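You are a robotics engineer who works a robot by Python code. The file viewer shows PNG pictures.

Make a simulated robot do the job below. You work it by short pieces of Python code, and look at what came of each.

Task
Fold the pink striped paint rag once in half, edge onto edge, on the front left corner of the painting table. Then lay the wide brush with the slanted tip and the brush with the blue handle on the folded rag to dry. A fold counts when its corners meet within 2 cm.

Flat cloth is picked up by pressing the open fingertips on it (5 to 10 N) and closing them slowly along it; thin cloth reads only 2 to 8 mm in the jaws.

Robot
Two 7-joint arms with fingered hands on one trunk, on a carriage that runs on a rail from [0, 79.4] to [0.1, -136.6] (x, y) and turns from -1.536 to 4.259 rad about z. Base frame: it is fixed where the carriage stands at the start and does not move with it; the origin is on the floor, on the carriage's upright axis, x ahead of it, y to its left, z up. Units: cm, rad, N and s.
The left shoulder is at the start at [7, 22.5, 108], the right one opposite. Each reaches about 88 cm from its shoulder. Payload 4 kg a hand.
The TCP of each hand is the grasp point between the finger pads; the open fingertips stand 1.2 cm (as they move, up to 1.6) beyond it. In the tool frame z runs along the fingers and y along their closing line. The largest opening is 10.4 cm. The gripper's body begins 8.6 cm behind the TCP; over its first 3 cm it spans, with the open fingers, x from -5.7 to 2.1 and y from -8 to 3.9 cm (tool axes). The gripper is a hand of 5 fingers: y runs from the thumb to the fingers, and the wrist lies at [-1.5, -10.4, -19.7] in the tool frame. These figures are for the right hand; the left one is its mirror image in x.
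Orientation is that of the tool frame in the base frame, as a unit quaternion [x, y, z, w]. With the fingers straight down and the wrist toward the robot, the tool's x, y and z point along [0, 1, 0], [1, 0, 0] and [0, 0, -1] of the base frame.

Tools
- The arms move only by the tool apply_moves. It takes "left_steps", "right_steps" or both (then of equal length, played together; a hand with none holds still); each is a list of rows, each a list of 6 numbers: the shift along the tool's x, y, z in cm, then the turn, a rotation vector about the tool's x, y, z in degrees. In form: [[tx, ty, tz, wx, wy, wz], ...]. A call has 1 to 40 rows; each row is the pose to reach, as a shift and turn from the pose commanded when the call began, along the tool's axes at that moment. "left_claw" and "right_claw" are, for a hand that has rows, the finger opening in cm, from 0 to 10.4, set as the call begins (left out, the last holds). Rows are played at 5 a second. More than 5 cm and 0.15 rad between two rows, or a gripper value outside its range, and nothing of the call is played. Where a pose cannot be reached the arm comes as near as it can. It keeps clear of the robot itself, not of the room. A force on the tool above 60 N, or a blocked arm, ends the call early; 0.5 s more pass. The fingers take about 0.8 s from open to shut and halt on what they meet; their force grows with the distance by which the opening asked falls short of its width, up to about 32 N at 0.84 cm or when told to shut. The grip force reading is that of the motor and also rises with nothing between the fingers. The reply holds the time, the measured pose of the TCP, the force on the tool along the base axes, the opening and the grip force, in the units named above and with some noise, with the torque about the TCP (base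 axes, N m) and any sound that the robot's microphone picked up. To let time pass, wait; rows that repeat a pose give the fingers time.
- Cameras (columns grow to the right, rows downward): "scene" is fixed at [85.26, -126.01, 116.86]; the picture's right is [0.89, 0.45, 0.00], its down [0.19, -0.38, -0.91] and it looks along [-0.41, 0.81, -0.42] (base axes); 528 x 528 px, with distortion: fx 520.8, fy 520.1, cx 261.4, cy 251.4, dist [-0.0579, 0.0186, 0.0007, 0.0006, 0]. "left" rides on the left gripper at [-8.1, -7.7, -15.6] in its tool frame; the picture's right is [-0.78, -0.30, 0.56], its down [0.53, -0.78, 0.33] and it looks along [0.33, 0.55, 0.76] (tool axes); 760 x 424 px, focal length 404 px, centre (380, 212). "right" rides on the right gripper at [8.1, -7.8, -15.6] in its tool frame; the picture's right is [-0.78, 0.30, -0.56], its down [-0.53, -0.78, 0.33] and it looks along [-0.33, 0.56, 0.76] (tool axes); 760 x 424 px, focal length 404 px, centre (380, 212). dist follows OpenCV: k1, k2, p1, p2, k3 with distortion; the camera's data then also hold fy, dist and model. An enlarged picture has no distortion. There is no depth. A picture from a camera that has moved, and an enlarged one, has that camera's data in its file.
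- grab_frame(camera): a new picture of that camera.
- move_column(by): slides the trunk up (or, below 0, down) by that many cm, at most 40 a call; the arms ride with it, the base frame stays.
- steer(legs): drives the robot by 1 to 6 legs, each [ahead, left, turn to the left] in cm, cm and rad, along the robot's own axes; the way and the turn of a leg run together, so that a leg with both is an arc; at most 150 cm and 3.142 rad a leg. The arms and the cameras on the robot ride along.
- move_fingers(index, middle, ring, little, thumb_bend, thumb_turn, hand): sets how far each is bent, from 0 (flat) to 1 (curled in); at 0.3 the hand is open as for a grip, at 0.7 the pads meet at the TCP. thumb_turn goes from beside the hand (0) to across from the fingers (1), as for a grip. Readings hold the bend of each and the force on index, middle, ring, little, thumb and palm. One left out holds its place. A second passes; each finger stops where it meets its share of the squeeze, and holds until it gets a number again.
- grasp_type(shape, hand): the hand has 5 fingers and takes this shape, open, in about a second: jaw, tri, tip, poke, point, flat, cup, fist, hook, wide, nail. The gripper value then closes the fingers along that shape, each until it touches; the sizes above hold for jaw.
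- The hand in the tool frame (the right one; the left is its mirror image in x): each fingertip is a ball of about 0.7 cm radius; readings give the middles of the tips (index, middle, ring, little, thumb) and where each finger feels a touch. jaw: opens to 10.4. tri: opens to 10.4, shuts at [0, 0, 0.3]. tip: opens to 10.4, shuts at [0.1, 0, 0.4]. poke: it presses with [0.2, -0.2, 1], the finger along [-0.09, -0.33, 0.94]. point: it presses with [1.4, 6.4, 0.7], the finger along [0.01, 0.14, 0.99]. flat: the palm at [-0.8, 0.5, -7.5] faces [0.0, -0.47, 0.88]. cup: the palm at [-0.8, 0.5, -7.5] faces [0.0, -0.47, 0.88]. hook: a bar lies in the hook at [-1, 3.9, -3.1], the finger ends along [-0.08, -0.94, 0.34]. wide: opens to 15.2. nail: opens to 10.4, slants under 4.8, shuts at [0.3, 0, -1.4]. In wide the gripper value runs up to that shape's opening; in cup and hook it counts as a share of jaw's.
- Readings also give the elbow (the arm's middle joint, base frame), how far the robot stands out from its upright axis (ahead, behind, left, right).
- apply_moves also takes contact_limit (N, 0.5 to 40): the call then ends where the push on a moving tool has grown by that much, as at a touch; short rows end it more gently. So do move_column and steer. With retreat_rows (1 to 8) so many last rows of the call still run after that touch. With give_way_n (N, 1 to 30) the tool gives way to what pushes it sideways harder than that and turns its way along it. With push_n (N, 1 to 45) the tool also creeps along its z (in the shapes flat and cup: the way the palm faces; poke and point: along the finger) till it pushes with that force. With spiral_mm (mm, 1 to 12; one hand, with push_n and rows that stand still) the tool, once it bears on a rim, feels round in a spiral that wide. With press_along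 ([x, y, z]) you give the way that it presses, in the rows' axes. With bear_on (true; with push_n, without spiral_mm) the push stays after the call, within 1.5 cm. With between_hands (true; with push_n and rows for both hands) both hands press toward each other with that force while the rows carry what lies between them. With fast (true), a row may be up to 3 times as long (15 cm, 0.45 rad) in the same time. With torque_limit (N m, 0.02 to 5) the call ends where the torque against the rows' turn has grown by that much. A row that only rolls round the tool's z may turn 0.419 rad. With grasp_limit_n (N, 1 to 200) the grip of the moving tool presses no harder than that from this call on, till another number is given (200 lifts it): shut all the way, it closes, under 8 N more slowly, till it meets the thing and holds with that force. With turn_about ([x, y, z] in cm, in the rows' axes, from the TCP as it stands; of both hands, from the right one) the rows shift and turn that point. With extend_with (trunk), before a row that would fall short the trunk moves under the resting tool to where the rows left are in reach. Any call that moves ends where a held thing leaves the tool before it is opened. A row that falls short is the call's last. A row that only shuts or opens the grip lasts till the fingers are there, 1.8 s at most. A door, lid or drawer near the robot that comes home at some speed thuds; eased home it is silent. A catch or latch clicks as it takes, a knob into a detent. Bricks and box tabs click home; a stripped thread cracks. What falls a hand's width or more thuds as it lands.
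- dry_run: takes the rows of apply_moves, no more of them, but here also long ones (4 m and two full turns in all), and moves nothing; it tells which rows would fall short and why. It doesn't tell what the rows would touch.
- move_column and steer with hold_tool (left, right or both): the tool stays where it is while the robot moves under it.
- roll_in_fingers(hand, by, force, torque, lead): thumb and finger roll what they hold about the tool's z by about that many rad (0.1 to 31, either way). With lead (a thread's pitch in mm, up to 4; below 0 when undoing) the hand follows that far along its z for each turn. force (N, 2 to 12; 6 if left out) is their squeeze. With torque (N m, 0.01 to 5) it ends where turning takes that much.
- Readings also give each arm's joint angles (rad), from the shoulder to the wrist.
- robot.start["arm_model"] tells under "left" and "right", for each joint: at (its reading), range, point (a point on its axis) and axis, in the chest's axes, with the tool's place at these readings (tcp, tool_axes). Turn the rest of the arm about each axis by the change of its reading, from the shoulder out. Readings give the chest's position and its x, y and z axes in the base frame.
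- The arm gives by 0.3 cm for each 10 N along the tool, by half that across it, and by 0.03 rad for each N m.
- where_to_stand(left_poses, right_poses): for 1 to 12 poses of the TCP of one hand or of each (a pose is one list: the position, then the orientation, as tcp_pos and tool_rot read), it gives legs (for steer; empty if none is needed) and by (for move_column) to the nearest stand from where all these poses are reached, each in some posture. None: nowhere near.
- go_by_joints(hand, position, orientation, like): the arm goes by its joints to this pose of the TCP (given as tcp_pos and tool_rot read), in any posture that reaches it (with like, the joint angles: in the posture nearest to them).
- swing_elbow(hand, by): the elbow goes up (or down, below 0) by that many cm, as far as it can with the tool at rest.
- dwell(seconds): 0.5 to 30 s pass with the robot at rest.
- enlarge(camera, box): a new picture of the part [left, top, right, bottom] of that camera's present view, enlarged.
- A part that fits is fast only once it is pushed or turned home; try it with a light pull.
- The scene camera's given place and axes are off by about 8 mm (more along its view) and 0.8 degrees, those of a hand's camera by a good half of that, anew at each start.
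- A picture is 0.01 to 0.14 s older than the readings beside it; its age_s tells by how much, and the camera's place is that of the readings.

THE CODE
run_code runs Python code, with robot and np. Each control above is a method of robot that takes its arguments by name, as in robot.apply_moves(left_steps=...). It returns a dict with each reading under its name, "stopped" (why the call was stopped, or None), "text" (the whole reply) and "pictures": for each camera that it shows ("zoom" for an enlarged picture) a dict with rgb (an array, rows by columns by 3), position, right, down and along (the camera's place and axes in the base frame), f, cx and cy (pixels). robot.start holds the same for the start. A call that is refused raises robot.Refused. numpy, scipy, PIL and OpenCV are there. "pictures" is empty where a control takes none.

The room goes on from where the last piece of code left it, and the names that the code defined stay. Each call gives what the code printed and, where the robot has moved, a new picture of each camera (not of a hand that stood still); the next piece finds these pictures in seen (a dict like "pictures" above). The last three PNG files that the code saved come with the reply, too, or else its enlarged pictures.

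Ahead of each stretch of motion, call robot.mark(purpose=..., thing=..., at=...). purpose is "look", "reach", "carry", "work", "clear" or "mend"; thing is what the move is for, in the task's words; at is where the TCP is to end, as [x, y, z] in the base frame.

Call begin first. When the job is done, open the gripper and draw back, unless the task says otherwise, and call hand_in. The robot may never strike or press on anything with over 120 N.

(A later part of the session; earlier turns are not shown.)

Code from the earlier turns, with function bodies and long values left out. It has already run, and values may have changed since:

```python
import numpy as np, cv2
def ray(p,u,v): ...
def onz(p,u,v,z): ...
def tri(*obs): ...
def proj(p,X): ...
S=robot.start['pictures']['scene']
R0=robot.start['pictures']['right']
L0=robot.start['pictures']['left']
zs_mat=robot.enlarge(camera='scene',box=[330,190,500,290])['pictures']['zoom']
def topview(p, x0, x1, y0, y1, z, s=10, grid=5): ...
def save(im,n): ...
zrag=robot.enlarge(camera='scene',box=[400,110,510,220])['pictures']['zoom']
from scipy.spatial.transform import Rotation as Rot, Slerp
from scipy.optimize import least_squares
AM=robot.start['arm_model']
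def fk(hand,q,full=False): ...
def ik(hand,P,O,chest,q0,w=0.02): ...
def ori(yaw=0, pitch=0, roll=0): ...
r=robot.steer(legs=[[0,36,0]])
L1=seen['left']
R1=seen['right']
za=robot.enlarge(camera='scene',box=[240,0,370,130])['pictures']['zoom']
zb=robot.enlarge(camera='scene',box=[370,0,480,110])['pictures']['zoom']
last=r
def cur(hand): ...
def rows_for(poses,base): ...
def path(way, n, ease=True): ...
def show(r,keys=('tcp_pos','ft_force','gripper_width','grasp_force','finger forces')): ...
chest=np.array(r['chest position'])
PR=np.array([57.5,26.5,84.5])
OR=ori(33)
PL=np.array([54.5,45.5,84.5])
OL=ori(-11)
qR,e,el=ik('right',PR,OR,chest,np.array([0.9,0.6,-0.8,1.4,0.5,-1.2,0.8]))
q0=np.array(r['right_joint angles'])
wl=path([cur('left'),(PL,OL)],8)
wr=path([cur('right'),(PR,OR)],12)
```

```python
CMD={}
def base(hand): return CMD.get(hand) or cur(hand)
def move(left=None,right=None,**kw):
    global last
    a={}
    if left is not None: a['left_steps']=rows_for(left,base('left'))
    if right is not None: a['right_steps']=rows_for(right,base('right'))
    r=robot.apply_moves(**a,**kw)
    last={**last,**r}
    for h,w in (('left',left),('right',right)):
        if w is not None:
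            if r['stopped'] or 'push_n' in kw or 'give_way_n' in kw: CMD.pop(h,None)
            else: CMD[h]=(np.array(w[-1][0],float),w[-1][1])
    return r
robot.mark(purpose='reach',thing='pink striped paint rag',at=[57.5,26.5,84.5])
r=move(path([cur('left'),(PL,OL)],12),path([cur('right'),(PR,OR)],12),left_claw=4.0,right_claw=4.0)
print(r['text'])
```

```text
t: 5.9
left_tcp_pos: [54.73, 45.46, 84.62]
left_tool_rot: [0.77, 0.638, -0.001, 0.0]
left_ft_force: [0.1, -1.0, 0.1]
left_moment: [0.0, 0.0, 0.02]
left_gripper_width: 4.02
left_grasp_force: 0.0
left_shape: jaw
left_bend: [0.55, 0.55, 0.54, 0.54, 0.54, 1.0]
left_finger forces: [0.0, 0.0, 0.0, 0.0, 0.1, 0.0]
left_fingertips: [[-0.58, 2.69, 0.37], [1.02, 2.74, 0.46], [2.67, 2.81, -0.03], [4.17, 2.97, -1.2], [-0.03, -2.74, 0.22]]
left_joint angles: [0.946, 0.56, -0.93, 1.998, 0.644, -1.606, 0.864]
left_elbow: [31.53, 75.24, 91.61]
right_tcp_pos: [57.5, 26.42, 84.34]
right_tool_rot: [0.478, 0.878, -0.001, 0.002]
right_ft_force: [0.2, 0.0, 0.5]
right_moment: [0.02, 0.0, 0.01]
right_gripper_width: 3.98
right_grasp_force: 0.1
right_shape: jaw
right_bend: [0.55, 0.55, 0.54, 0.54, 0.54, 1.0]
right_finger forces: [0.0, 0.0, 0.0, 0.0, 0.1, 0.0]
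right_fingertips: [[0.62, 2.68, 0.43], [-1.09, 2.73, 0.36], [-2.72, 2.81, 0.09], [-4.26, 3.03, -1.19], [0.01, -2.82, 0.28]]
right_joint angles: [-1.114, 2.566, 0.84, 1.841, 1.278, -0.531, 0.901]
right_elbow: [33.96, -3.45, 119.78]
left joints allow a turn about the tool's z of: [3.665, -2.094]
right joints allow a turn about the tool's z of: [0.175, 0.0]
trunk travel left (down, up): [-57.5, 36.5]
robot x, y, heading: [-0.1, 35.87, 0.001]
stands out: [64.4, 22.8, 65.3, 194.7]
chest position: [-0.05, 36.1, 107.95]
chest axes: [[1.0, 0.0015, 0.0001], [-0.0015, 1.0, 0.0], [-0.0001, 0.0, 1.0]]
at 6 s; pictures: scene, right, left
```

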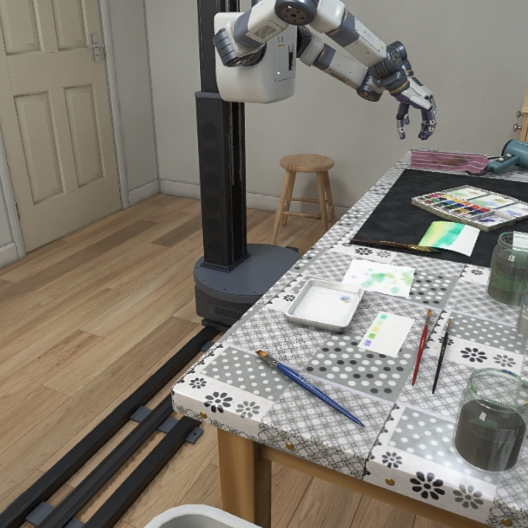

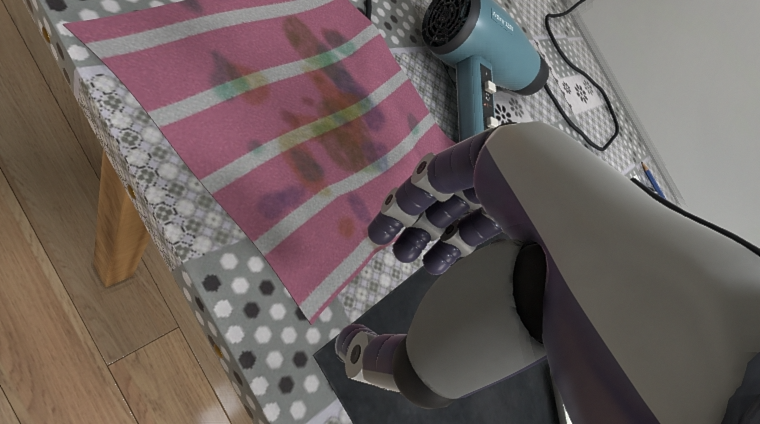

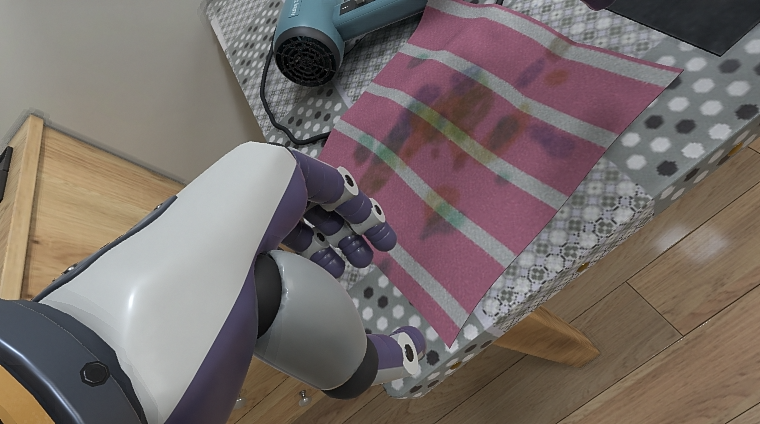

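```python
L2=seen['left'];R2=seen['right']
print('NR',tri((L2,684,70),(R2,310,324)),tri((L2,684,70),(R2,310,324),(L1,635,349)))
print('NL',tri((L2,449,347),(R2,63,23)))
print('mat',tri((L2,720,56),(R2,313,355)),tri((L2,720,56),(R2,313,355),(L1,665,349)))
a=topview(L2,48,85,18,56,75.8,s=18);b=topview(R2,48,85,18,56,75.8,s=18)
save(np.hstack([a,b]),'a.png')
zb=robot.enlarge(camera='left',box=[380,260,560,400])['pictures']['zoom'];save(zb['rgb'],'b.png')
way=[base('right'),([60,28,77],ori(33)),([56,27.5,79],ori(30)),([48,27,80],ori(22)),([51,27,85],ori(22)),([58,27,87],ori(22)),([66,27,83],ori(22)),([69,27,78],ori(22))]
print(robot.dry_run(right_steps=rows_for(way[1:],base('right')))['text'])
```

```text
NR (array([58.53, 25.41, 73.51]), [0.02, 0.02]) (array([58.12, 25.75, 74.35]), [0.08, 0.22, 0.14])
NL (array([53.07, 46.97, 76.83]), [0.05, 0.05])
mat (array([57.92, 23.47, 72.95]), [0.01, 0.01]) (array([57.4 , 23.91, 74.01]), [0.16, 0.21, 0.12])
right hand would fall short: row 1, 2, 3, 6, 7 (row 1: joint 1, 2 at its end (1 is at the shoulder); short by 6.9 cm and 0.0 rad; another posture of the arm reaches the last pose; with extend_with the robot looks for a place from which the rows are in reach)
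right fingertips at the last pose, as now bent (base frame): [[71.3, 28.6, 77.5], [72.0, 27.0, 77.5], [72.7, 25.5, 78.0], [73.4, 24.2, 79.2], [66.5, 25.9, 77.6]]
at 6 s; pictures: scene, a.png, b.png
```

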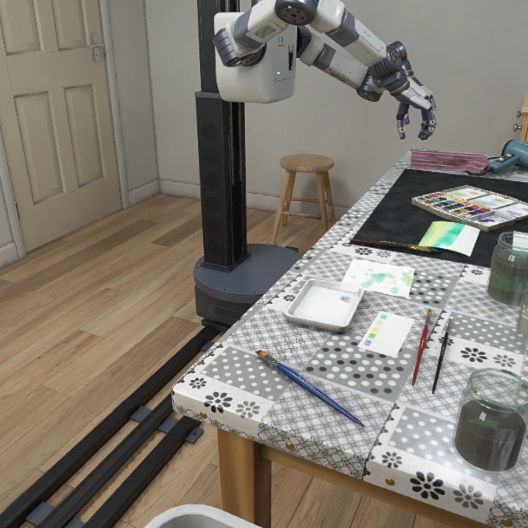

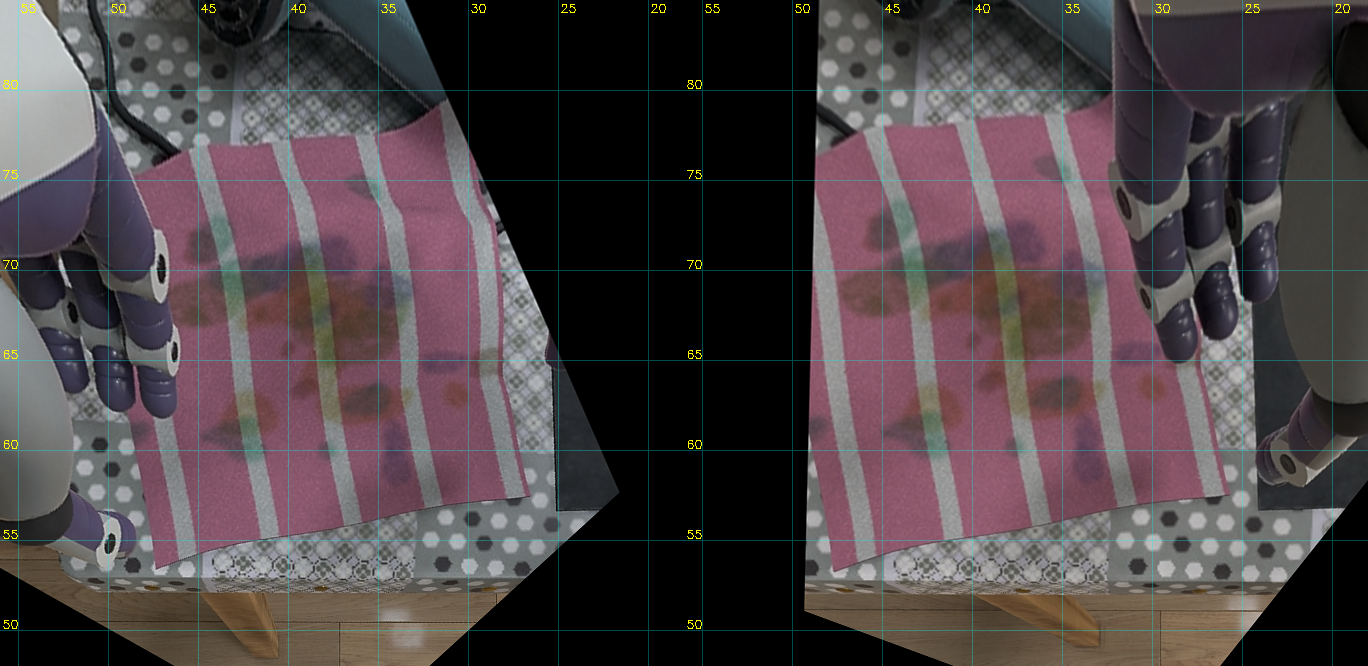

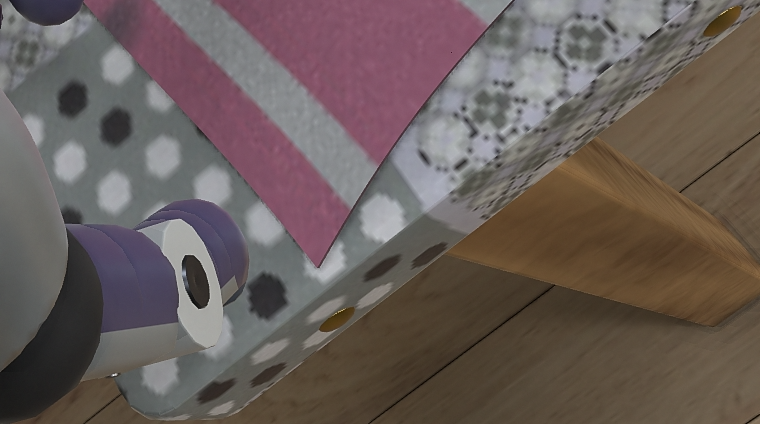

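```python
chest=np.array(r['chest position'])
q0=np.array(last['right_joint angles'])
for Pt in ([59.5,27.5,83],[59,26.5,85]):
    qR,e,el=ik('right',np.array(Pt),OR,chest,np.array([0.9,0.6,-0.8,1.4,0.5,-1.2,0.8]));print(qR,e,el)
    for t in np.linspace(0,1,11):
        P,O,pts=fk('right',q0+(qR-q0)*t,True);print(round(t,1),P+chest,O[:,2],pts[3]+chest,pts[5]+chest)
```

```text
[ 0.97  0.55 -0.9   1.75  0.87 -1.33  0.35] 1.152481812771457e-05 [32.26 -2.75 92.07]
0.0 [57.52 26.33 84.31] [ 0.   -0.01 -1.  ] [ 33.86  -3.66 119.69] [ 49.53  19.54 104.06]
0.1 [61.47 10.94 89.22] [ 0.1  -0.15 -0.98] [ 27.67  -9.38 122.2 ] [ 50.09   8.9  108.37]
0.2 [60.64 -2.59 92.61] [ 0.12 -0.23 -0.97] [ 20.97 -14.1  121.95] [ 48.02  -0.81 110.99]
0.3 [ 57.06 -12.59  92.8 ] [ 0.1  -0.25 -0.96] [ 14.96 -17.62 118.97] [ 44.67  -8.57 110.98]
0.4 [ 53.22 -17.97  89.7 ] [ 0.05 -0.19 -0.98] [ 10.68 -19.75 113.76] [ 41.68 -13.56 108.35]
0.5 [ 51.05 -18.31  84.61] [ 0.01 -0.1  -1.  ] [  8.9  -20.4  107.26] [ 40.38 -15.22 104.03]
0.6 [ 51.35 -13.96  79.52] [-0.03  0.01 -1.  ] [  9.93 -19.52 100.59] [ 41.38 -13.37  99.54]
0.7 [53.66 -5.84 76.29] [-0.06  0.1  -0.99] [ 13.58 -17.17  94.94] [44.33 -8.2  96.48]
0.8 [56.69  4.72 75.95] [-0.08  0.13 -0.99] [ 19.21 -13.47  91.3 ] [48.05 -0.24 95.97]
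0.9 [58.98 16.28 78.48] [-0.07  0.1  -0.99] [25.83 -8.58 90.29] [50.95  9.68 98.28]
1.0 [59.5 27.5 83. ] [ 0. -0. -1.] [32.26 -2.75 92.07] [ 51.55  20.56 102.72]
[ 0.99  0.57 -0.88  1.78  0.91 -1.37  0.35] 1.1887340019610798e-05 [32.22 -3.53 92.85]
0.0 [57.52 26.33 84.31] [ 0.   -0.01 -1.  ] [ 33.86  -3.66 119.69] [ 49.53  19.54 104.06]
0.1 [61.37 11.16 89.33] [ 0.1  -0.15 -0.98] [ 27.68  -9.31 122.29] [ 50.03   9.1  108.5 ]
0.2 [60.54 -2.14 92.87] [ 0.12 -0.23 -0.97] [ 21.01 -14.   122.12] [ 47.96  -0.41 111.28]
0.3 [ 57.03 -11.97  93.3 ] [ 0.1  -0.24 -0.96] [ 15.01 -17.51 119.24] [ 44.65  -8.03 111.5 ]
0.4 [ 53.26 -17.27  90.52] [ 0.05 -0.19 -0.98] [ 10.73 -19.68 114.14] [ 41.69 -12.97 109.17]
0.5 [ 51.12 -17.69  85.78] [ 0.01 -0.1  -1.  ] [  8.94 -20.4  107.74] [ 40.39 -14.7  105.18]
0.6 [ 51.38 -13.53  81.04] [-0.02  0.01 -1.  ] [  9.94 -19.64 101.16] [ 41.32 -13.05 101.01]
0.7 [53.58 -5.72 78.09] [-0.06  0.1  -0.99] [ 13.57 -17.44  95.59] [44.15 -8.17 98.22]
0.8 [56.46  4.47 77.92] [-0.08  0.13 -0.99] [ 19.18 -13.9   92.  ] [47.74 -0.56 97.89]
0.9 [58.6  15.64 80.52] [-0.07  0.1  -0.99] [25.78 -9.19 91.03] [ 50.52   9.   100.28]
1.0 [59.  26.5 85. ] [ 0. -0. -1.] [32.22 -3.53 92.85] [ 51.05  19.56 104.72]
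at 6 s; pictures: none, as the robot has not moved
```

```python
from scipy.optimize import minimize
Pg=np.array([58.5,27,83.5])
qG,e,el=ik('right',Pg,OR,chest,np.array([0.9,0.6,-0.8,1.4,0.5,-1.2,0.8]))
rg=np.array(AM['right']['range'])
def leg(qa,qb,n=12):
    out=[fk('right',qa+(qb-qa)*t) for t in np.linspace(0,1,n+1)]
    P=np.array([o[0] for o in out])+chest;Z=np.array([o[1][:,2] for o in out])
    a,b=P[0],P[-1];u=b-a;t=np.clip((P-a)@u/(u@u),0,1)
    dev=np.linalg.norm(P-(a+t[:,None]*u),axis=1).max()
    return P,Z,dev,np.linalg.norm(np.diff(P,axis=0),axis=1).sum()
def cost(qm):
    c=0
    for qa,qb in ((q0,qm),(qm,qG)):
        P,Z,dev,L=leg(qa,qb)
        c+=L+20*max(0,dev-14)+20*max(0,83.3-P[:,2].min())+200*max(0,Z[:,2].max()+0.9)+2*np.abs(qb-qa).sum()
    return c
best=None
for t in (0.4,0.6):
    s=minimize(cost,q0+(qG-q0)*t+np.array([0.1,0,0,0,0,-0.1,0]),method='Powell',bounds=[(a+.05,b-.05) for a,b in rg],options=dict(maxfev=2500))
    print(s.fun,s.x)
    if best is None or s.fun<best.fun: best=s
qm=best.x
for qa,qb in ((q0,qm),(qm,qG)):
    P,Z,dev,L=leg(qa,qb,8);print(dev,L);print(np.c_[P,Z])
```

```text
81.08422301820005 [ 0.09  1.38 -0.03  2.37  1.16 -0.87  0.9 ]
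88.4570218208612 [ 0.26  1.14 -0.2   2.16  0.93 -0.81  0.45]
10.890369060301955 38.6234956117196
[[57.52 26.33 84.31  0.   -0.01 -1.  ]
 [58.15 18.08 87.44  0.05 -0.05 -1.  ]
 [57.17 11.28 89.92  0.07 -0.06 -1.  ]
 [55.15  6.31 91.44  0.09 -0.04 -1.  ]
 [52.73  3.42 91.99  0.1   0.01 -0.99]
 [50.43  2.7  91.86  0.12  0.09 -0.99]
 [48.53  4.05 91.51  0.13  0.19 -0.97]
 [47.07  7.22 91.47  0.14  0.3  -0.94]
 [45.81 11.82 92.16  0.15  0.41 -0.9 ]]
5.148365784805175 24.989699443993967
[[45.81 11.82 92.16  0.15  0.41 -0.9 ]
 [47.87 11.07 90.56  0.15  0.4  -0.9 ]
 [49.8  11.33 88.8   0.13  0.39 -0.91]
 [51.64 12.55 87.08  0.1   0.37 -0.93]
 [53.36 14.61 85.57  0.06  0.33 -0.94]
 [54.93 17.33 84.4   0.03  0.28 -0.96]
 [56.31 20.46 83.65  0.    0.21 -0.98]
 [57.49 23.76 83.34 -0.01  0.12 -0.99]
 [58.5  27.   83.5   0.   -0.   -1.  ]]
at 6 s; pictures: none, as the robot has not moved
```

```python
Pm,Om=fk('right',qm)
robot.mark(purpose='reach',thing='pink striped paint rag',at=list(map(float,Pg)))
r=robot.go_by_joints(hand='right',position=list(map(float,Pm+chest)),orientation=list(map(float,Rot.from_matrix(Om).as_quat())),like=list(map(float,qm)))
last={**last,**r};CMD.pop('right',None);show(r);print(r['right_joint angles'],r['right_elbow'])
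if not r['stopped'] and np.abs(np.array(r['right_joint angles'])-qm).max()<0.5:
    r=robot.go_by_joints(hand='right',position=list(map(float,Pg)),orientation=list(map(float,OR.as_quat())),like=list(map(float,qG)))
    last={**last,**r};print(r['text'])
    if not r['stopped']: CMD['right']=(Pg.copy(),OR)
```

```text
t 8.8 stopped None
left {'tcp_pos': [54.75, 45.48, 84.58], 'ft_force': [0.2, 0.7, 0.3], 'gripper_width': 4.02, 'grasp_force': 0.1, 'finger forces': [0.0, 0.1, 0.1, 0.1, 0.0, 0.0]}
right {'tcp_pos': [45.74, 11.78, 92.16], 'ft_force': [-0.1, 0.4, 0.0], 'gripper_width': 3.98, 'grasp_force': 0.0, 'finger forces': [0.0, 0.1, 0.1, 0.0, 0.0, 0.1]}
[0.065, 1.384, -0.01, 2.372, 1.148, -0.86, 0.906] [9.43, -19.89, 101.82]
t: 11.2
left_tcp_pos: [54.75, 45.46, 84.58]
left_tool_rot: [0.77, 0.638, -0.001, 0.0]
left_ft_force: [0.4, -0.5, -0.6]
left_moment: [0.03, 0.0, 0.01]
left_gripper_width: 4.02
left_grasp_force: 0.0
left_shape: jaw
left_bend: [0.55, 0.55, 0.54, 0.54, 0.54, 1.0]
left_finger forces: [0.0, 0.1, 0.0, 0.0, 0.0, 0.0]
left_fingertips: [[-0.58, 2.69, 0.37], [1.02, 2.74, 0.46], [2.67, 2.81, -0.03], [4.17, 2.97, -1.2], [-0.03, -2.74, 0.22]]
left_joint angles: [0.944, 0.56, -0.929, 1.998, 0.642, -1.606, 0.86]
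left_elbow: [31.47, 75.3, 91.5]
right_tcp_pos: [58.53, 27.0, 83.5]
right_tool_rot: [0.476, 0.88, 0.001, 0.0]
right_ft_force: [0.1, -0.3, -0.3]
right_moment: [0.02, 0.0, 0.01]
right_gripper_width: 3.98
right_grasp_force: 0.1
right_shape: jaw
right_bend: [0.55, 0.55, 0.54, 0.54, 0.54, 1.0]
right_finger forces: [0.1, 0.0, 0.1, 0.0, 0.0, 0.0]
right_fingertips: [[0.62, 2.68, 0.43], [-1.09, 2.73, 0.36], [-2.72, 2.81, 0.09], [-4.26, 3.03, -1.19], [0.01, -2.82, 0.28]]
right_joint angles: [0.946, 0.567, -0.873, 1.794, 0.876, -1.356, 0.349]
right_elbow: [31.66, -3.29, 91.5]
trunk travel left (down, up): [-57.5, 36.5]
robot x, y, heading: [-0.1, 35.86, 0.001]
stands out: [65.5, 22.8, 65.3, 194.7]
chest position: [-0.02, 36.11, 107.95]
chest axes: [[1.0, 0.0015, 0.0001], [-0.0015, 1.0, 0.0002], [-0.0001, -0.0002, 1.0]]
at 11 s; pictures: scene, right
```

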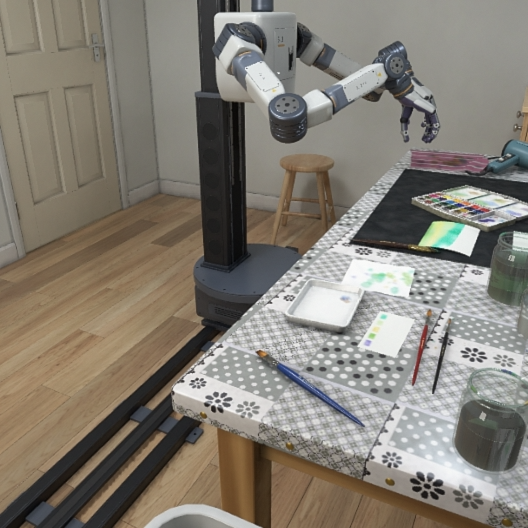

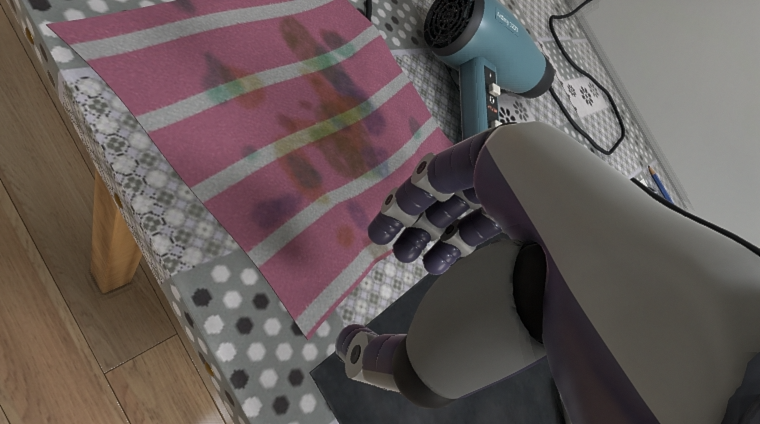

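```python
R3=seen['right']
PICS={'S':('scene',S),'R0':('right',R0),'L0':('left',L0),'R1':('right',R1),'L1':('left',L1),'R2':('right',R2),'L2':('left',L2),'R3':('right',R3),'Sz':('scene',zs_mat),'Sr':('scene',zrag)}
CAL={c:np.zeros(6) for c in ('scene','left','right')}
def corr(p,cam,x=None,extra=None):
    x=CAL[cam] if x is None else x
    if extra is not None: x=x+extra
    M=np.array([p['right'],p['down'],p['along']],float).T
    U,_,Vt=np.linalg.svd(M);M=U@Vt
    M2=M@Rot.from_rotvec(np.radians(x[3:])).as_matrix()
    return {**p,'position':np.array(p['position'])+M@x[:3],'right':M2[:,0],'down':M2[:,1],'along':M2[:,2]}
def handmask(cam,p):
    m=np.full(p['rgb'].shape[:2],255,np.uint8)
    if cam!='scene' and p['f']<410:
        poly=np.array([[760,424],[290,424],[325,320],[400,300],[355,230],[400,150],[500,110],[560,110],[760,235]])
        if cam=='left': poly=np.array([[0,424],[470,424],[435,320],[365,300],[410,240],[350,160],[260,130],[220,140],[0,300]])
        cv2.fillPoly(m,[poly.astype(np.int32)],0)
    return m
def match(a,b,z,s=10,T=18,W=16):
    out=[]
    ims=[];ms=[];ps=[]
    for k in (a,b):
        cam,p=PICS[k];pc=corr(p,cam);ps.append(pc)
        im=topview(pc,52,120,-92,54,z,s=s,grid=0)
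        m=topview({**pc,'rgb':np.dstack([handmask(cam,p)]*3)},52,120,-92,54,z,s=s,grid=0)[...,0]>250
        hsv=cv2.cvtColor(im,cv2.COLOR_RGB2HSV)
        m&=cv2.blur((hsv[...,1]>60).astype(np.float32)*(hsv[...,2]>70),(9,9))<0.3
        ims.append(cv2.GaussianBlur(cv2.cvtColor(im,cv2.COLOR_RGB2GRAY),(0,0),1.2));ms.append(cv2.erode(m.astype(np.uint8),np.ones((2*T+1,2*T+1))))
    mk=ms[0]&ms[1]
    pts=cv2.goodFeaturesToTrack(ims[0],150,0.03,15,mask=mk,blockSize=9)
    if pts is None: return out
    for c,rr in pts[:,0].astype(int):
        if rr-T-W<0 or c-T-W<0 or rr+T+W+1>mk.shape[0] or c+T+W+1>mk.shape[1]: continue
        res=cv2.matchTemplate(ims[1][rr-T-W:rr+T+W+1,c-T-W:c+T+W+1],ims[0][rr-T:rr+T+1,c-T:c+T+1],cv2.TM_CCOEFF_NORMED)
        _,mx,_,(j,i)=cv2.minMaxLoc(res)
        if mx<0.82 or i in(0,2*W) or j in (0,2*W): continue
        r2=res.copy();r2[max(0,i-5):i+6,max(0,j-5):j+6]=-1
        if r2.max()>mx-0.08: continue
        di=0.5*(res[i-1,j]-res[i+1,j])/(res[i-1,j]-2*mx+res[i+1,j]);dj=0.5*(res[i,j-1]-res[i,j+1])/(res[i,j-1]-2*mx+res[i,j+1])
        Xa=[120-rr/s,54-c/s,z];Xb=[120-(rr+i-W+di)/s,54-(c+j-W+dj)/s,z]
        out.append((a,b,proj(ps[0],Xa),proj(ps[1],Xb)))
    return out
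import itertools
def nray(p,uv):
    if 'dist' in p:
        K=np.array([[p['f'],0,p['cx']],[0,p['fy'],p['cy']],[0,0,1]])
        xy=cv2.undistortPoints(np.array(uv,float)[:,None],K,np.array(p['dist']))[:,0]
    else: xy=(np.array(uv)-[p['cx'],p['cy']])/p['f']
    return np.c_[xy,np.ones(len(xy))]
def planepts(pc,n,z):
    d=n@np.array([pc['right'],pc['down'],pc['along']]);o=pc['position']
    return o+d*((z-o[2])/d[:,2])[:,None]
def adjust(M,zprior=(75.5,3)):
    keys=[k for k in PICS if PICS[k][0]!='scene'];cams=['scene','left','right']
    G={}
    for a,b,ua,ub in M: G.setdefault((a,b),[]).append((ua,ub))
    G={k:(nray(PICS[k[0]][1],[x[0] for x in v]),nray(PICS[k[1]][1],[x[1] for x in v])) for k,v in G.items()}
    def res(x,rep=False):
        z=x[0];C={c:x[1+6*i:7+6*i] for i,c in enumerate(cams)};E={k:x[19+6*i:25+6*i] for i,k in enumerate(keys)}
        pc={k:corr(PICS[k][1],PICS[k][0],C[PICS[k][0]],E.get(k)) for k in PICS};o=[]
        for (a,b),(na,nb) in G.items():
            d=(planepts(pc[a],na,z)-planepts(pc[b],nb,z))[:,:2]
            if rep: print(a,b,len(d),np.median(np.linalg.norm(d,axis=1)).round(2))
            e=d/0.15;nn=np.linalg.norm(e,axis=1,keepdims=True)+1e-9
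            o.append((e*np.sqrt(np.log1p(nn**2))/nn).ravel()*min(1,np.sqrt(15/len(d))))
        o+=[C['scene']/[.6,.6,.9,.5,.5,.5],C['left']/[.3,.3,.4,.3,.3,.3],C['right']/[.3,.3,.4,.3,.3,.3],[(z-zprior[0])/zprior[1]]]
        o+=[E[k]/[.07,.07,.07,.12,.12,.12] for k in keys]
        return np.concatenate(o)
    x0=np.r_[zprior[0],np.concatenate([CAL[c] for c in cams]),np.zeros(6*len(keys))]
    s=least_squares(res,x0);res(s.x,True)
    for i,c in enumerate(cams): CAL[c]=s.x[1+6*i:7+6*i]
    sd=np.sqrt(np.diag(np.linalg.inv(s.jac.T@s.jac)))
    print('z',s.x[0],sd[0],CAL);return s.x[0]
ZT=75.4
for it in range(2):
    M=[]
    for a,b in itertools.combinations(PICS,2):
        if PICS[a][0]=='scene' and PICS[b][0]=='scene': continue
        m=match(a,b,ZT,W=16 if it==0 else 7)
        if len(m)>=3: M+=m
    ZT=adjust(M)
```

```text
S R0 65 0.05
R0 Sz 69 0.06
L0 Sz 7 0.04
R1 Sz 10 0.03
L1 R2 14 0.02
L1 L2 13 0.02
L1 R3 20 0.03
L1 Sz 5 0.13
L1 Sr 3 0.16
R2 L2 9 0.03
R2 R3 35 0.02
L2 R3 6 0.05
z 75.14032925044617 0.2789757445539396 {'scene': array([ 0.37,  0.88,  0.58,  0.27, -0.01,  0.34]), 'left': array([-0.19, -0.13, -0.69,  0.19,  0.01, -0.23]), 'right': array([ 0.05,  0.28,  0.35,  0.04,  0.02, -0.15])}
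S R0 77 0.05
S R1 7 0.19
R0 Sz 75 0.06
L0 R1 8 0.02
L0 Sz 9 0.04
R1 Sz 20 0.05
L1 R2 28 0.02
L1 L2 22 0.01
L1 R3 28 0.03
L1 Sz 4 0.09
L1 Sr 4 0.11
R2 L2 15 0.02
R2 R3 49 0.02
R2 Sz 3 0.04
L2 R3 14 0.03
L2 Sz 3 0.11
R3 Sz 3 0.03
z 75.03061668966987 0.25629303331033704 {'scene': array([ 0.35,  1.19,  0.7 ,  0.36, -0.03,  0.34]), 'left': array([-0.22, -0.21, -0.89,  0.15,  0.15, -0.2 ]), 'right': array([ 0.08,  0.33,  0.47, -0.04,  0.02, -0.14])}
at 11 s; pictures: none, as the robot has not moved
```

```python
def tips(hand,r=None):
    r=r or last
    return np.array(r[hand+'_tcp_pos'])+Rot.from_quat(r[hand+'_tool_rot']).apply(r[hand+'_fingertips'])
zl=robot.enlarge(camera='left',box=[290,190,470,390])['pictures']['zoom']
zr_=robot.enlarge(camera='right',box=[290,190,470,390])['pictures']['zoom']
ims=[]
for h,p in (('left',zl),('right',zr_)):
    im=p['rgb'].copy()
    for pp,col in ((p,(255,0,0)),(corr(p,h),(0,255,0))):
        for T in tips(h):
            u=proj(pp,T);rad=0.7*p['f']/((T-pp['position'])@pp['along'])
            cv2.circle(im,tuple(np.round(u).astype(int)),int(rad),col,1)
    ims.append(cv2.resize(im[:,150:610],None,fx=1.6,fy=1.6))
save(np.hstack(ims),'a.png')
L2c=corr(L2,'left');R2c=corr(R2,'right');R3c=corr(R3,'right');L1c=corr(L1,'left')
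save(np.hstack([topview(L2c,48,85,18,56,75.15,s=18),topview(R3c,48,85,18,56,75.15,s=18)]),'b.png')
print('NR',tri((L2c,684,70),(R2c,310,324),(L1c,635,349)),onz(R2c,310,324,75.15))
print('NL',tri((L2c,449,347),(R2c,63,23)),onz(L2c,449,347,75.15))
print('mat',tri((L2c,720,56),(R2c,313,355),(L1c,665,349)))
print('FL',onz(L1c,352,293,75.2),'FR',tri((L1c,474,185),(L2c,429,0)))
```

```text
NR (array([57.92, 25.39, 75.06]), [0.01, 0.07, 0.06]) [57.85 25.34 75.15]
NL (array([53.58, 47.48, 75.24]), [0.03, 0.03]) [53.65 47.52 75.15]
mat (array([57.21, 23.58, 74.75]), [0.08, 0.01, 0.09])
FL [76.26 50.4  75.2 ] FR (array([79.65, 30.37, 76.07]), [0.34, 0.34])
at 11 s; pictures: a.png, b.png
```

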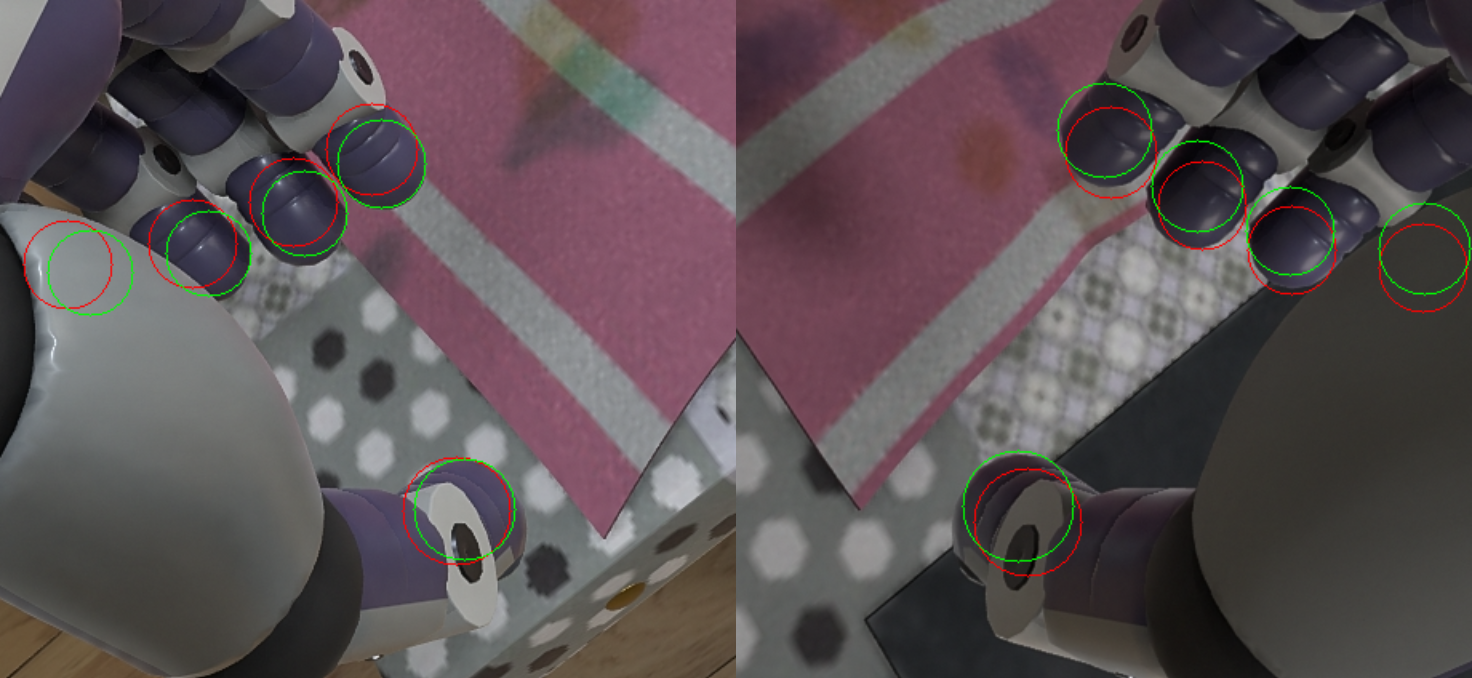

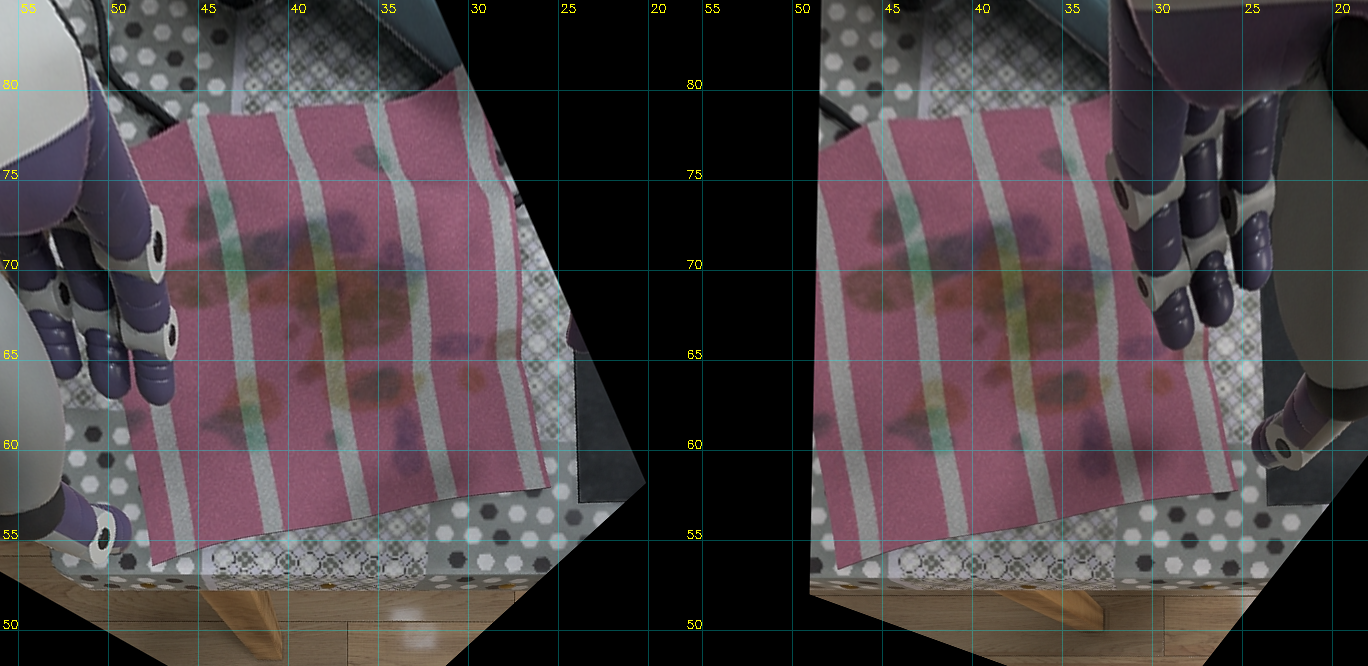

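```python
za=robot.enlarge(camera='left',box=[400,0,700,167])['pictures']['zoom']
save(cv2.resize(za['rgb'],None,fx=1.8,fy=1.8,interpolation=cv2.INTER_CUBIC),'a.png')
zb=robot.enlarge(camera='right',box=[200,0,470,150])['pictures']['zoom']
save(cv2.resize(zb['rgb'],None,fx=1.8,fy=1.8,interpolation=cv2.INTER_CUBIC),'b.png')
```

```text
at 11 s; pictures: a.png, b.png
```

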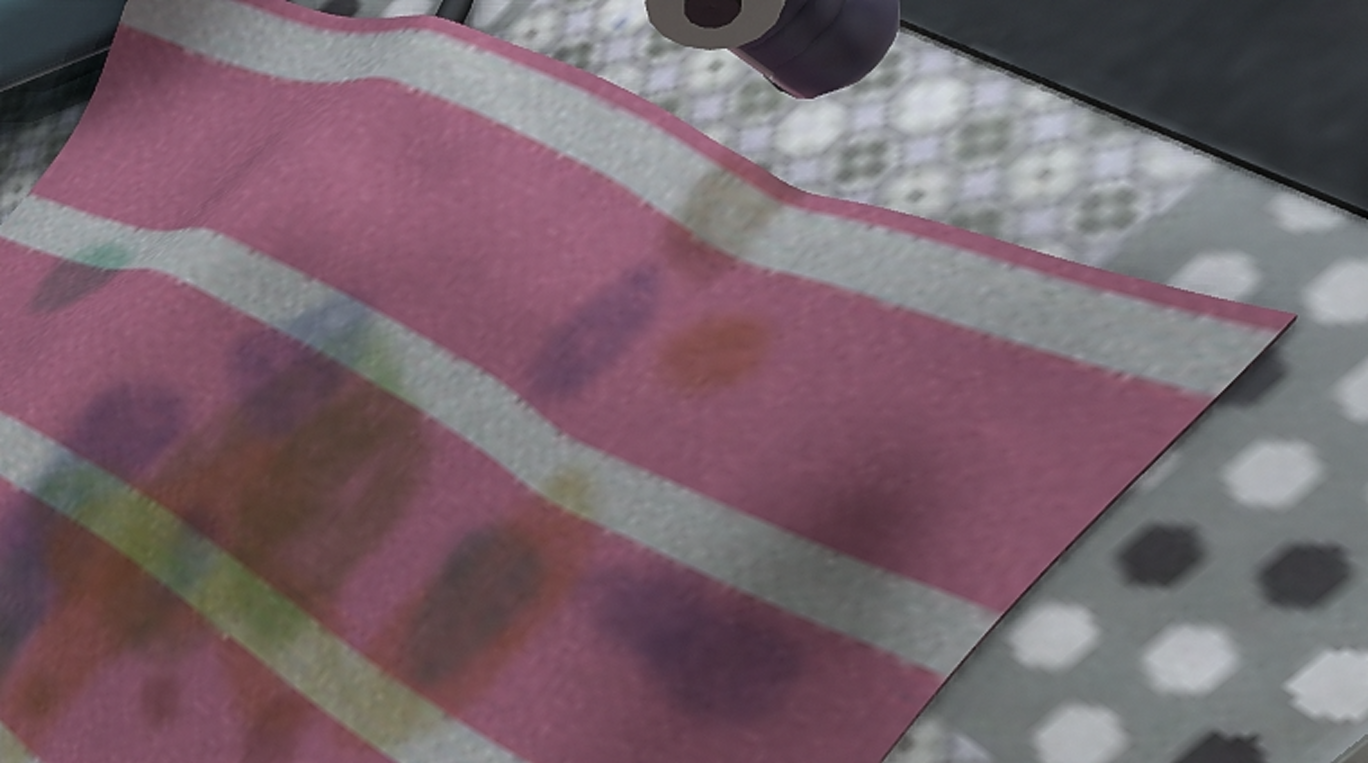

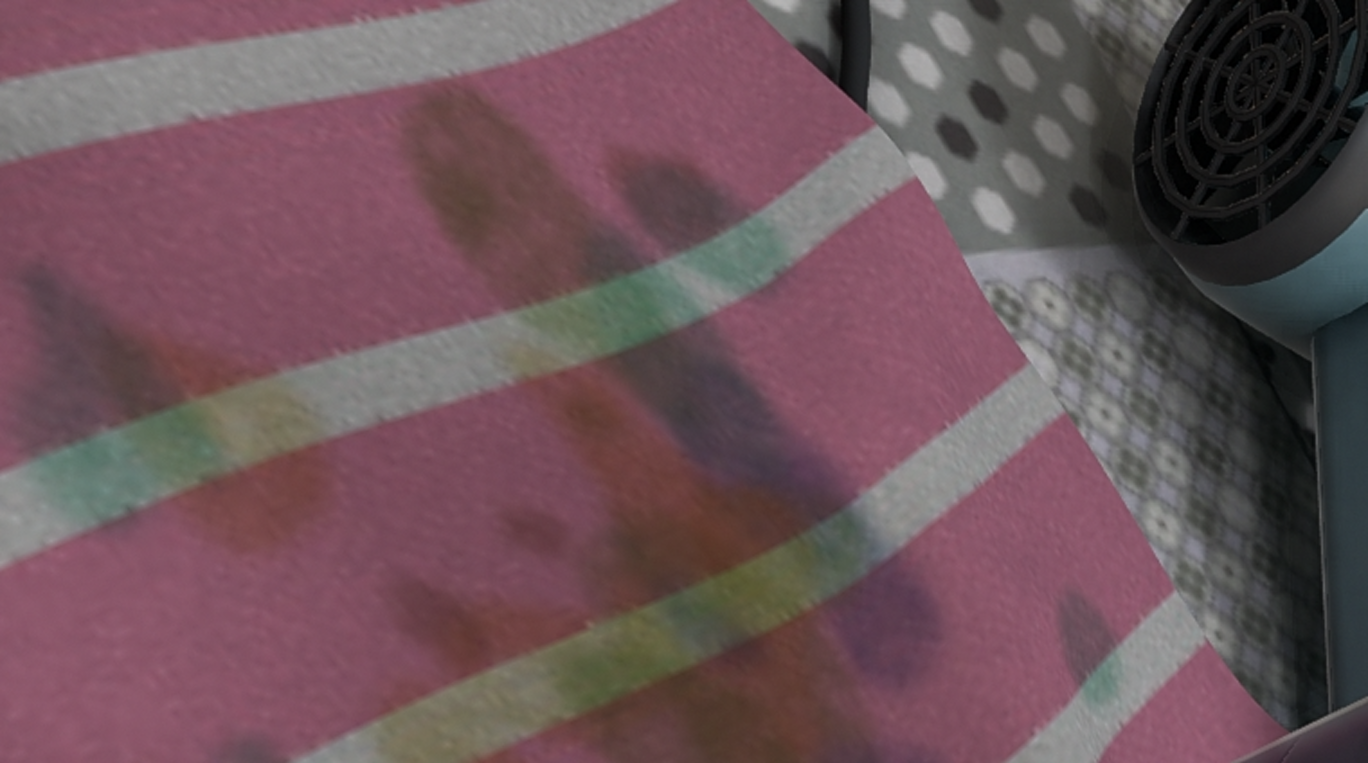

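```python
ze_r=robot.enlarge(camera='right',box=[0,0,380,424])['pictures']['zoom']
ze_l=robot.enlarge(camera='left',box=[380,60,760,424])['pictures']['zoom']
zs=robot.enlarge(camera='scene',box=[165,365,255,455])['pictures']['zoom']
L3=robot.grab_frame(camera='left')['pictures']['left'];L3c=corr(L3,'left')
def drawline(im,p,A,B,col):
    pts=np.array([proj(p,np.array(A)+(np.array(B)-np.array(A))*t) for t in np.linspace(0,1,25)])
    for q in pts: cv2.circle(im,tuple(np.round(q).astype(int)),1,col,-1)
ims=[]
for p,c in ((L3,'left'),(R3,'right')):
    pc=corr(p,c);k=2.5
    im=cv2.resize(p['rgb'],None,fx=k,fy=k,interpolation=cv2.INTER_CUBIC)
    pk={**pc,'f':pc['f']*k,'cx':(pc['cx']+.5)*k-.5,'cy':(pc['cy']+.5)*k-.5}
    drawline(im,pk,[53,24,75],[53,53,75],(255,0,0));drawline(im,pk,[53,24,71],[53,53,71],(0,255,0))
    ims.append(im[:,900:] if c=='left' else im[:,:800])
save(np.hstack(ims),'a.png');save(zs['rgb'],'b.png')
```

```text
at 11 s; pictures: a.png, b.png
```

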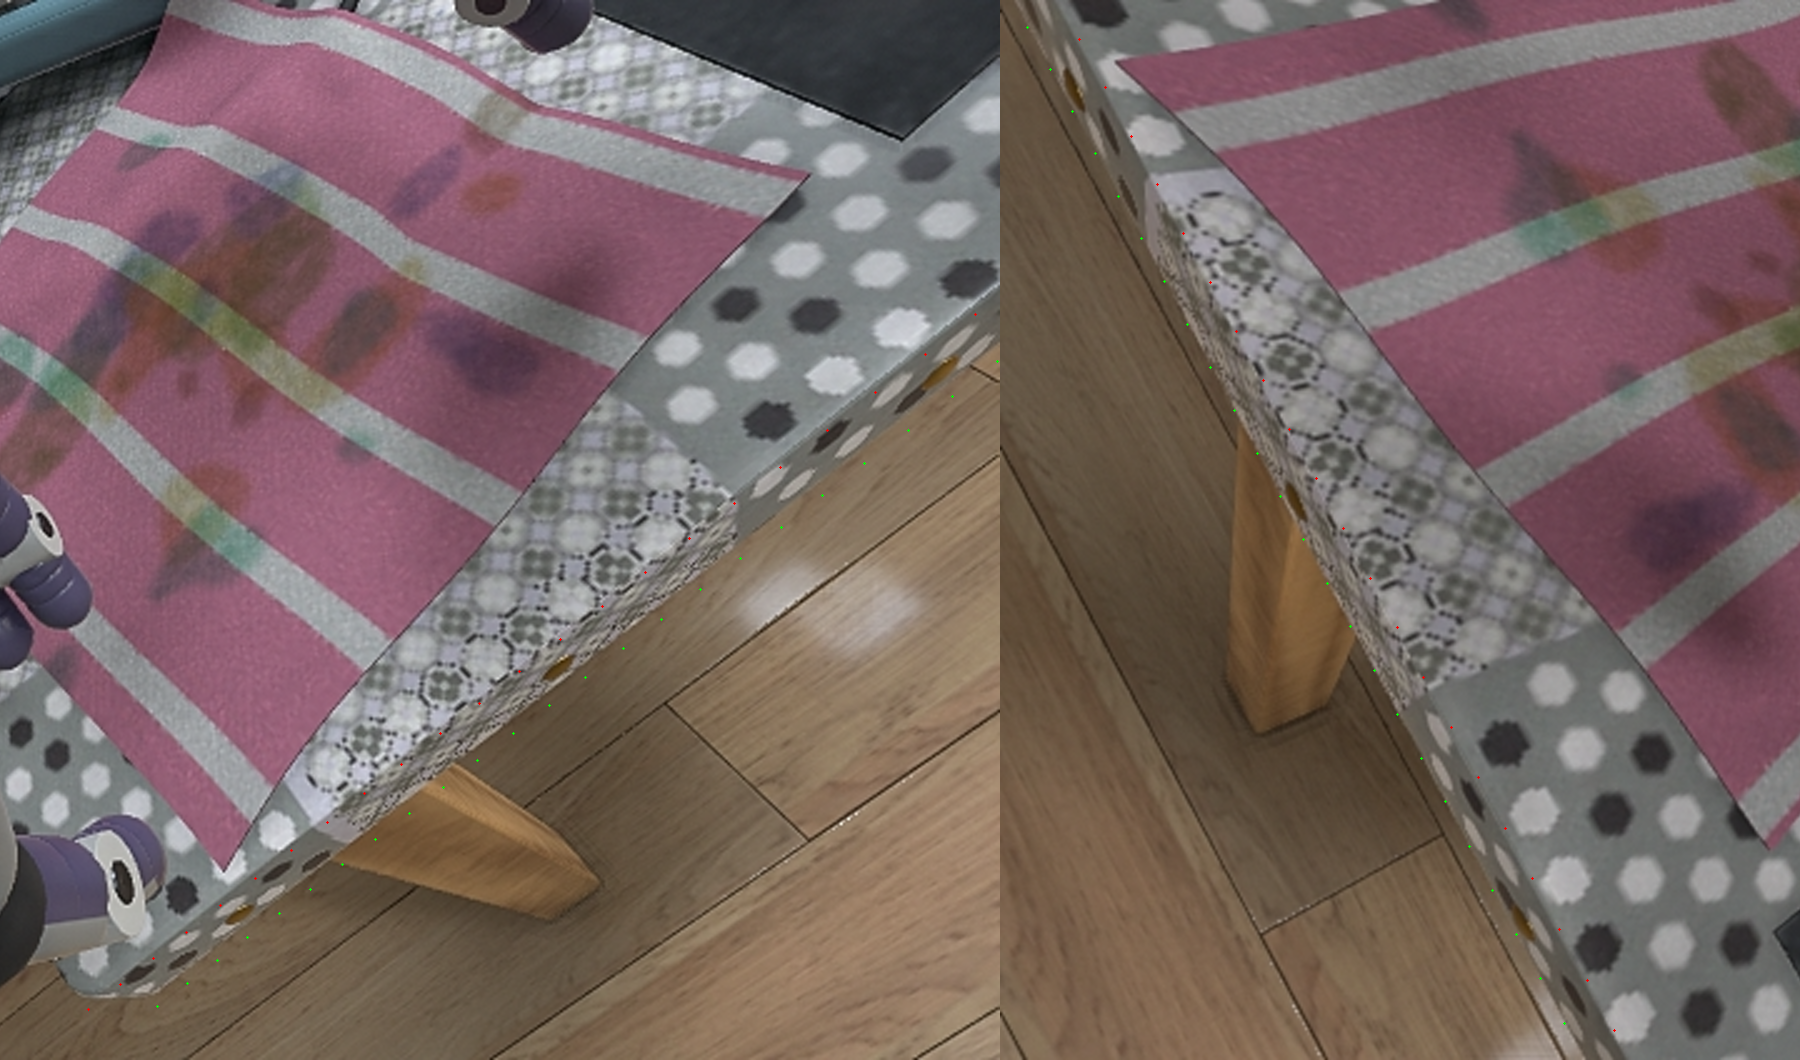

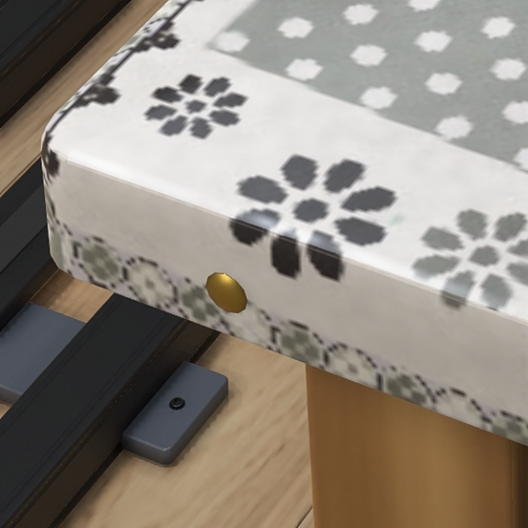

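```python
robot.mark(purpose='reach',thing='pink striped paint rag',at=[58.9,27.6,76.0])
for h in ('right','left'):
    r=robot.move_fingers(index=0.7,middle=0.7,ring=0.7,little=0.7,thumb_bend=0.14 if h=='right' else 0.3,hand=h)
    last={**last,**r}
    print(h,r[h+'_fingertips'],r[h+'_bend'],r[h+'_gripper_width'],r['stopped'])
```

```text
right [[0.52, 0.75, 0.42], [-1.08, 0.6, 0.26], [-2.77, 0.86, 0.02], [-4.33, 0.98, -1.28], [-0.71, -7.0, -0.44]] [0.69, 0.7, 0.7, 0.7, 0.17, 1.0] 6.42 None
left [[-0.62, 0.69, 0.41], [1.09, 0.75, 0.4], [2.81, 0.8, 0.03], [4.24, 0.97, -1.2], [0.49, -5.95, 0.14]] [0.69, 0.7, 0.7, 0.7, 0.34, 1.0] 5.25 None
at 13 s; pictures: scene, right, left
```

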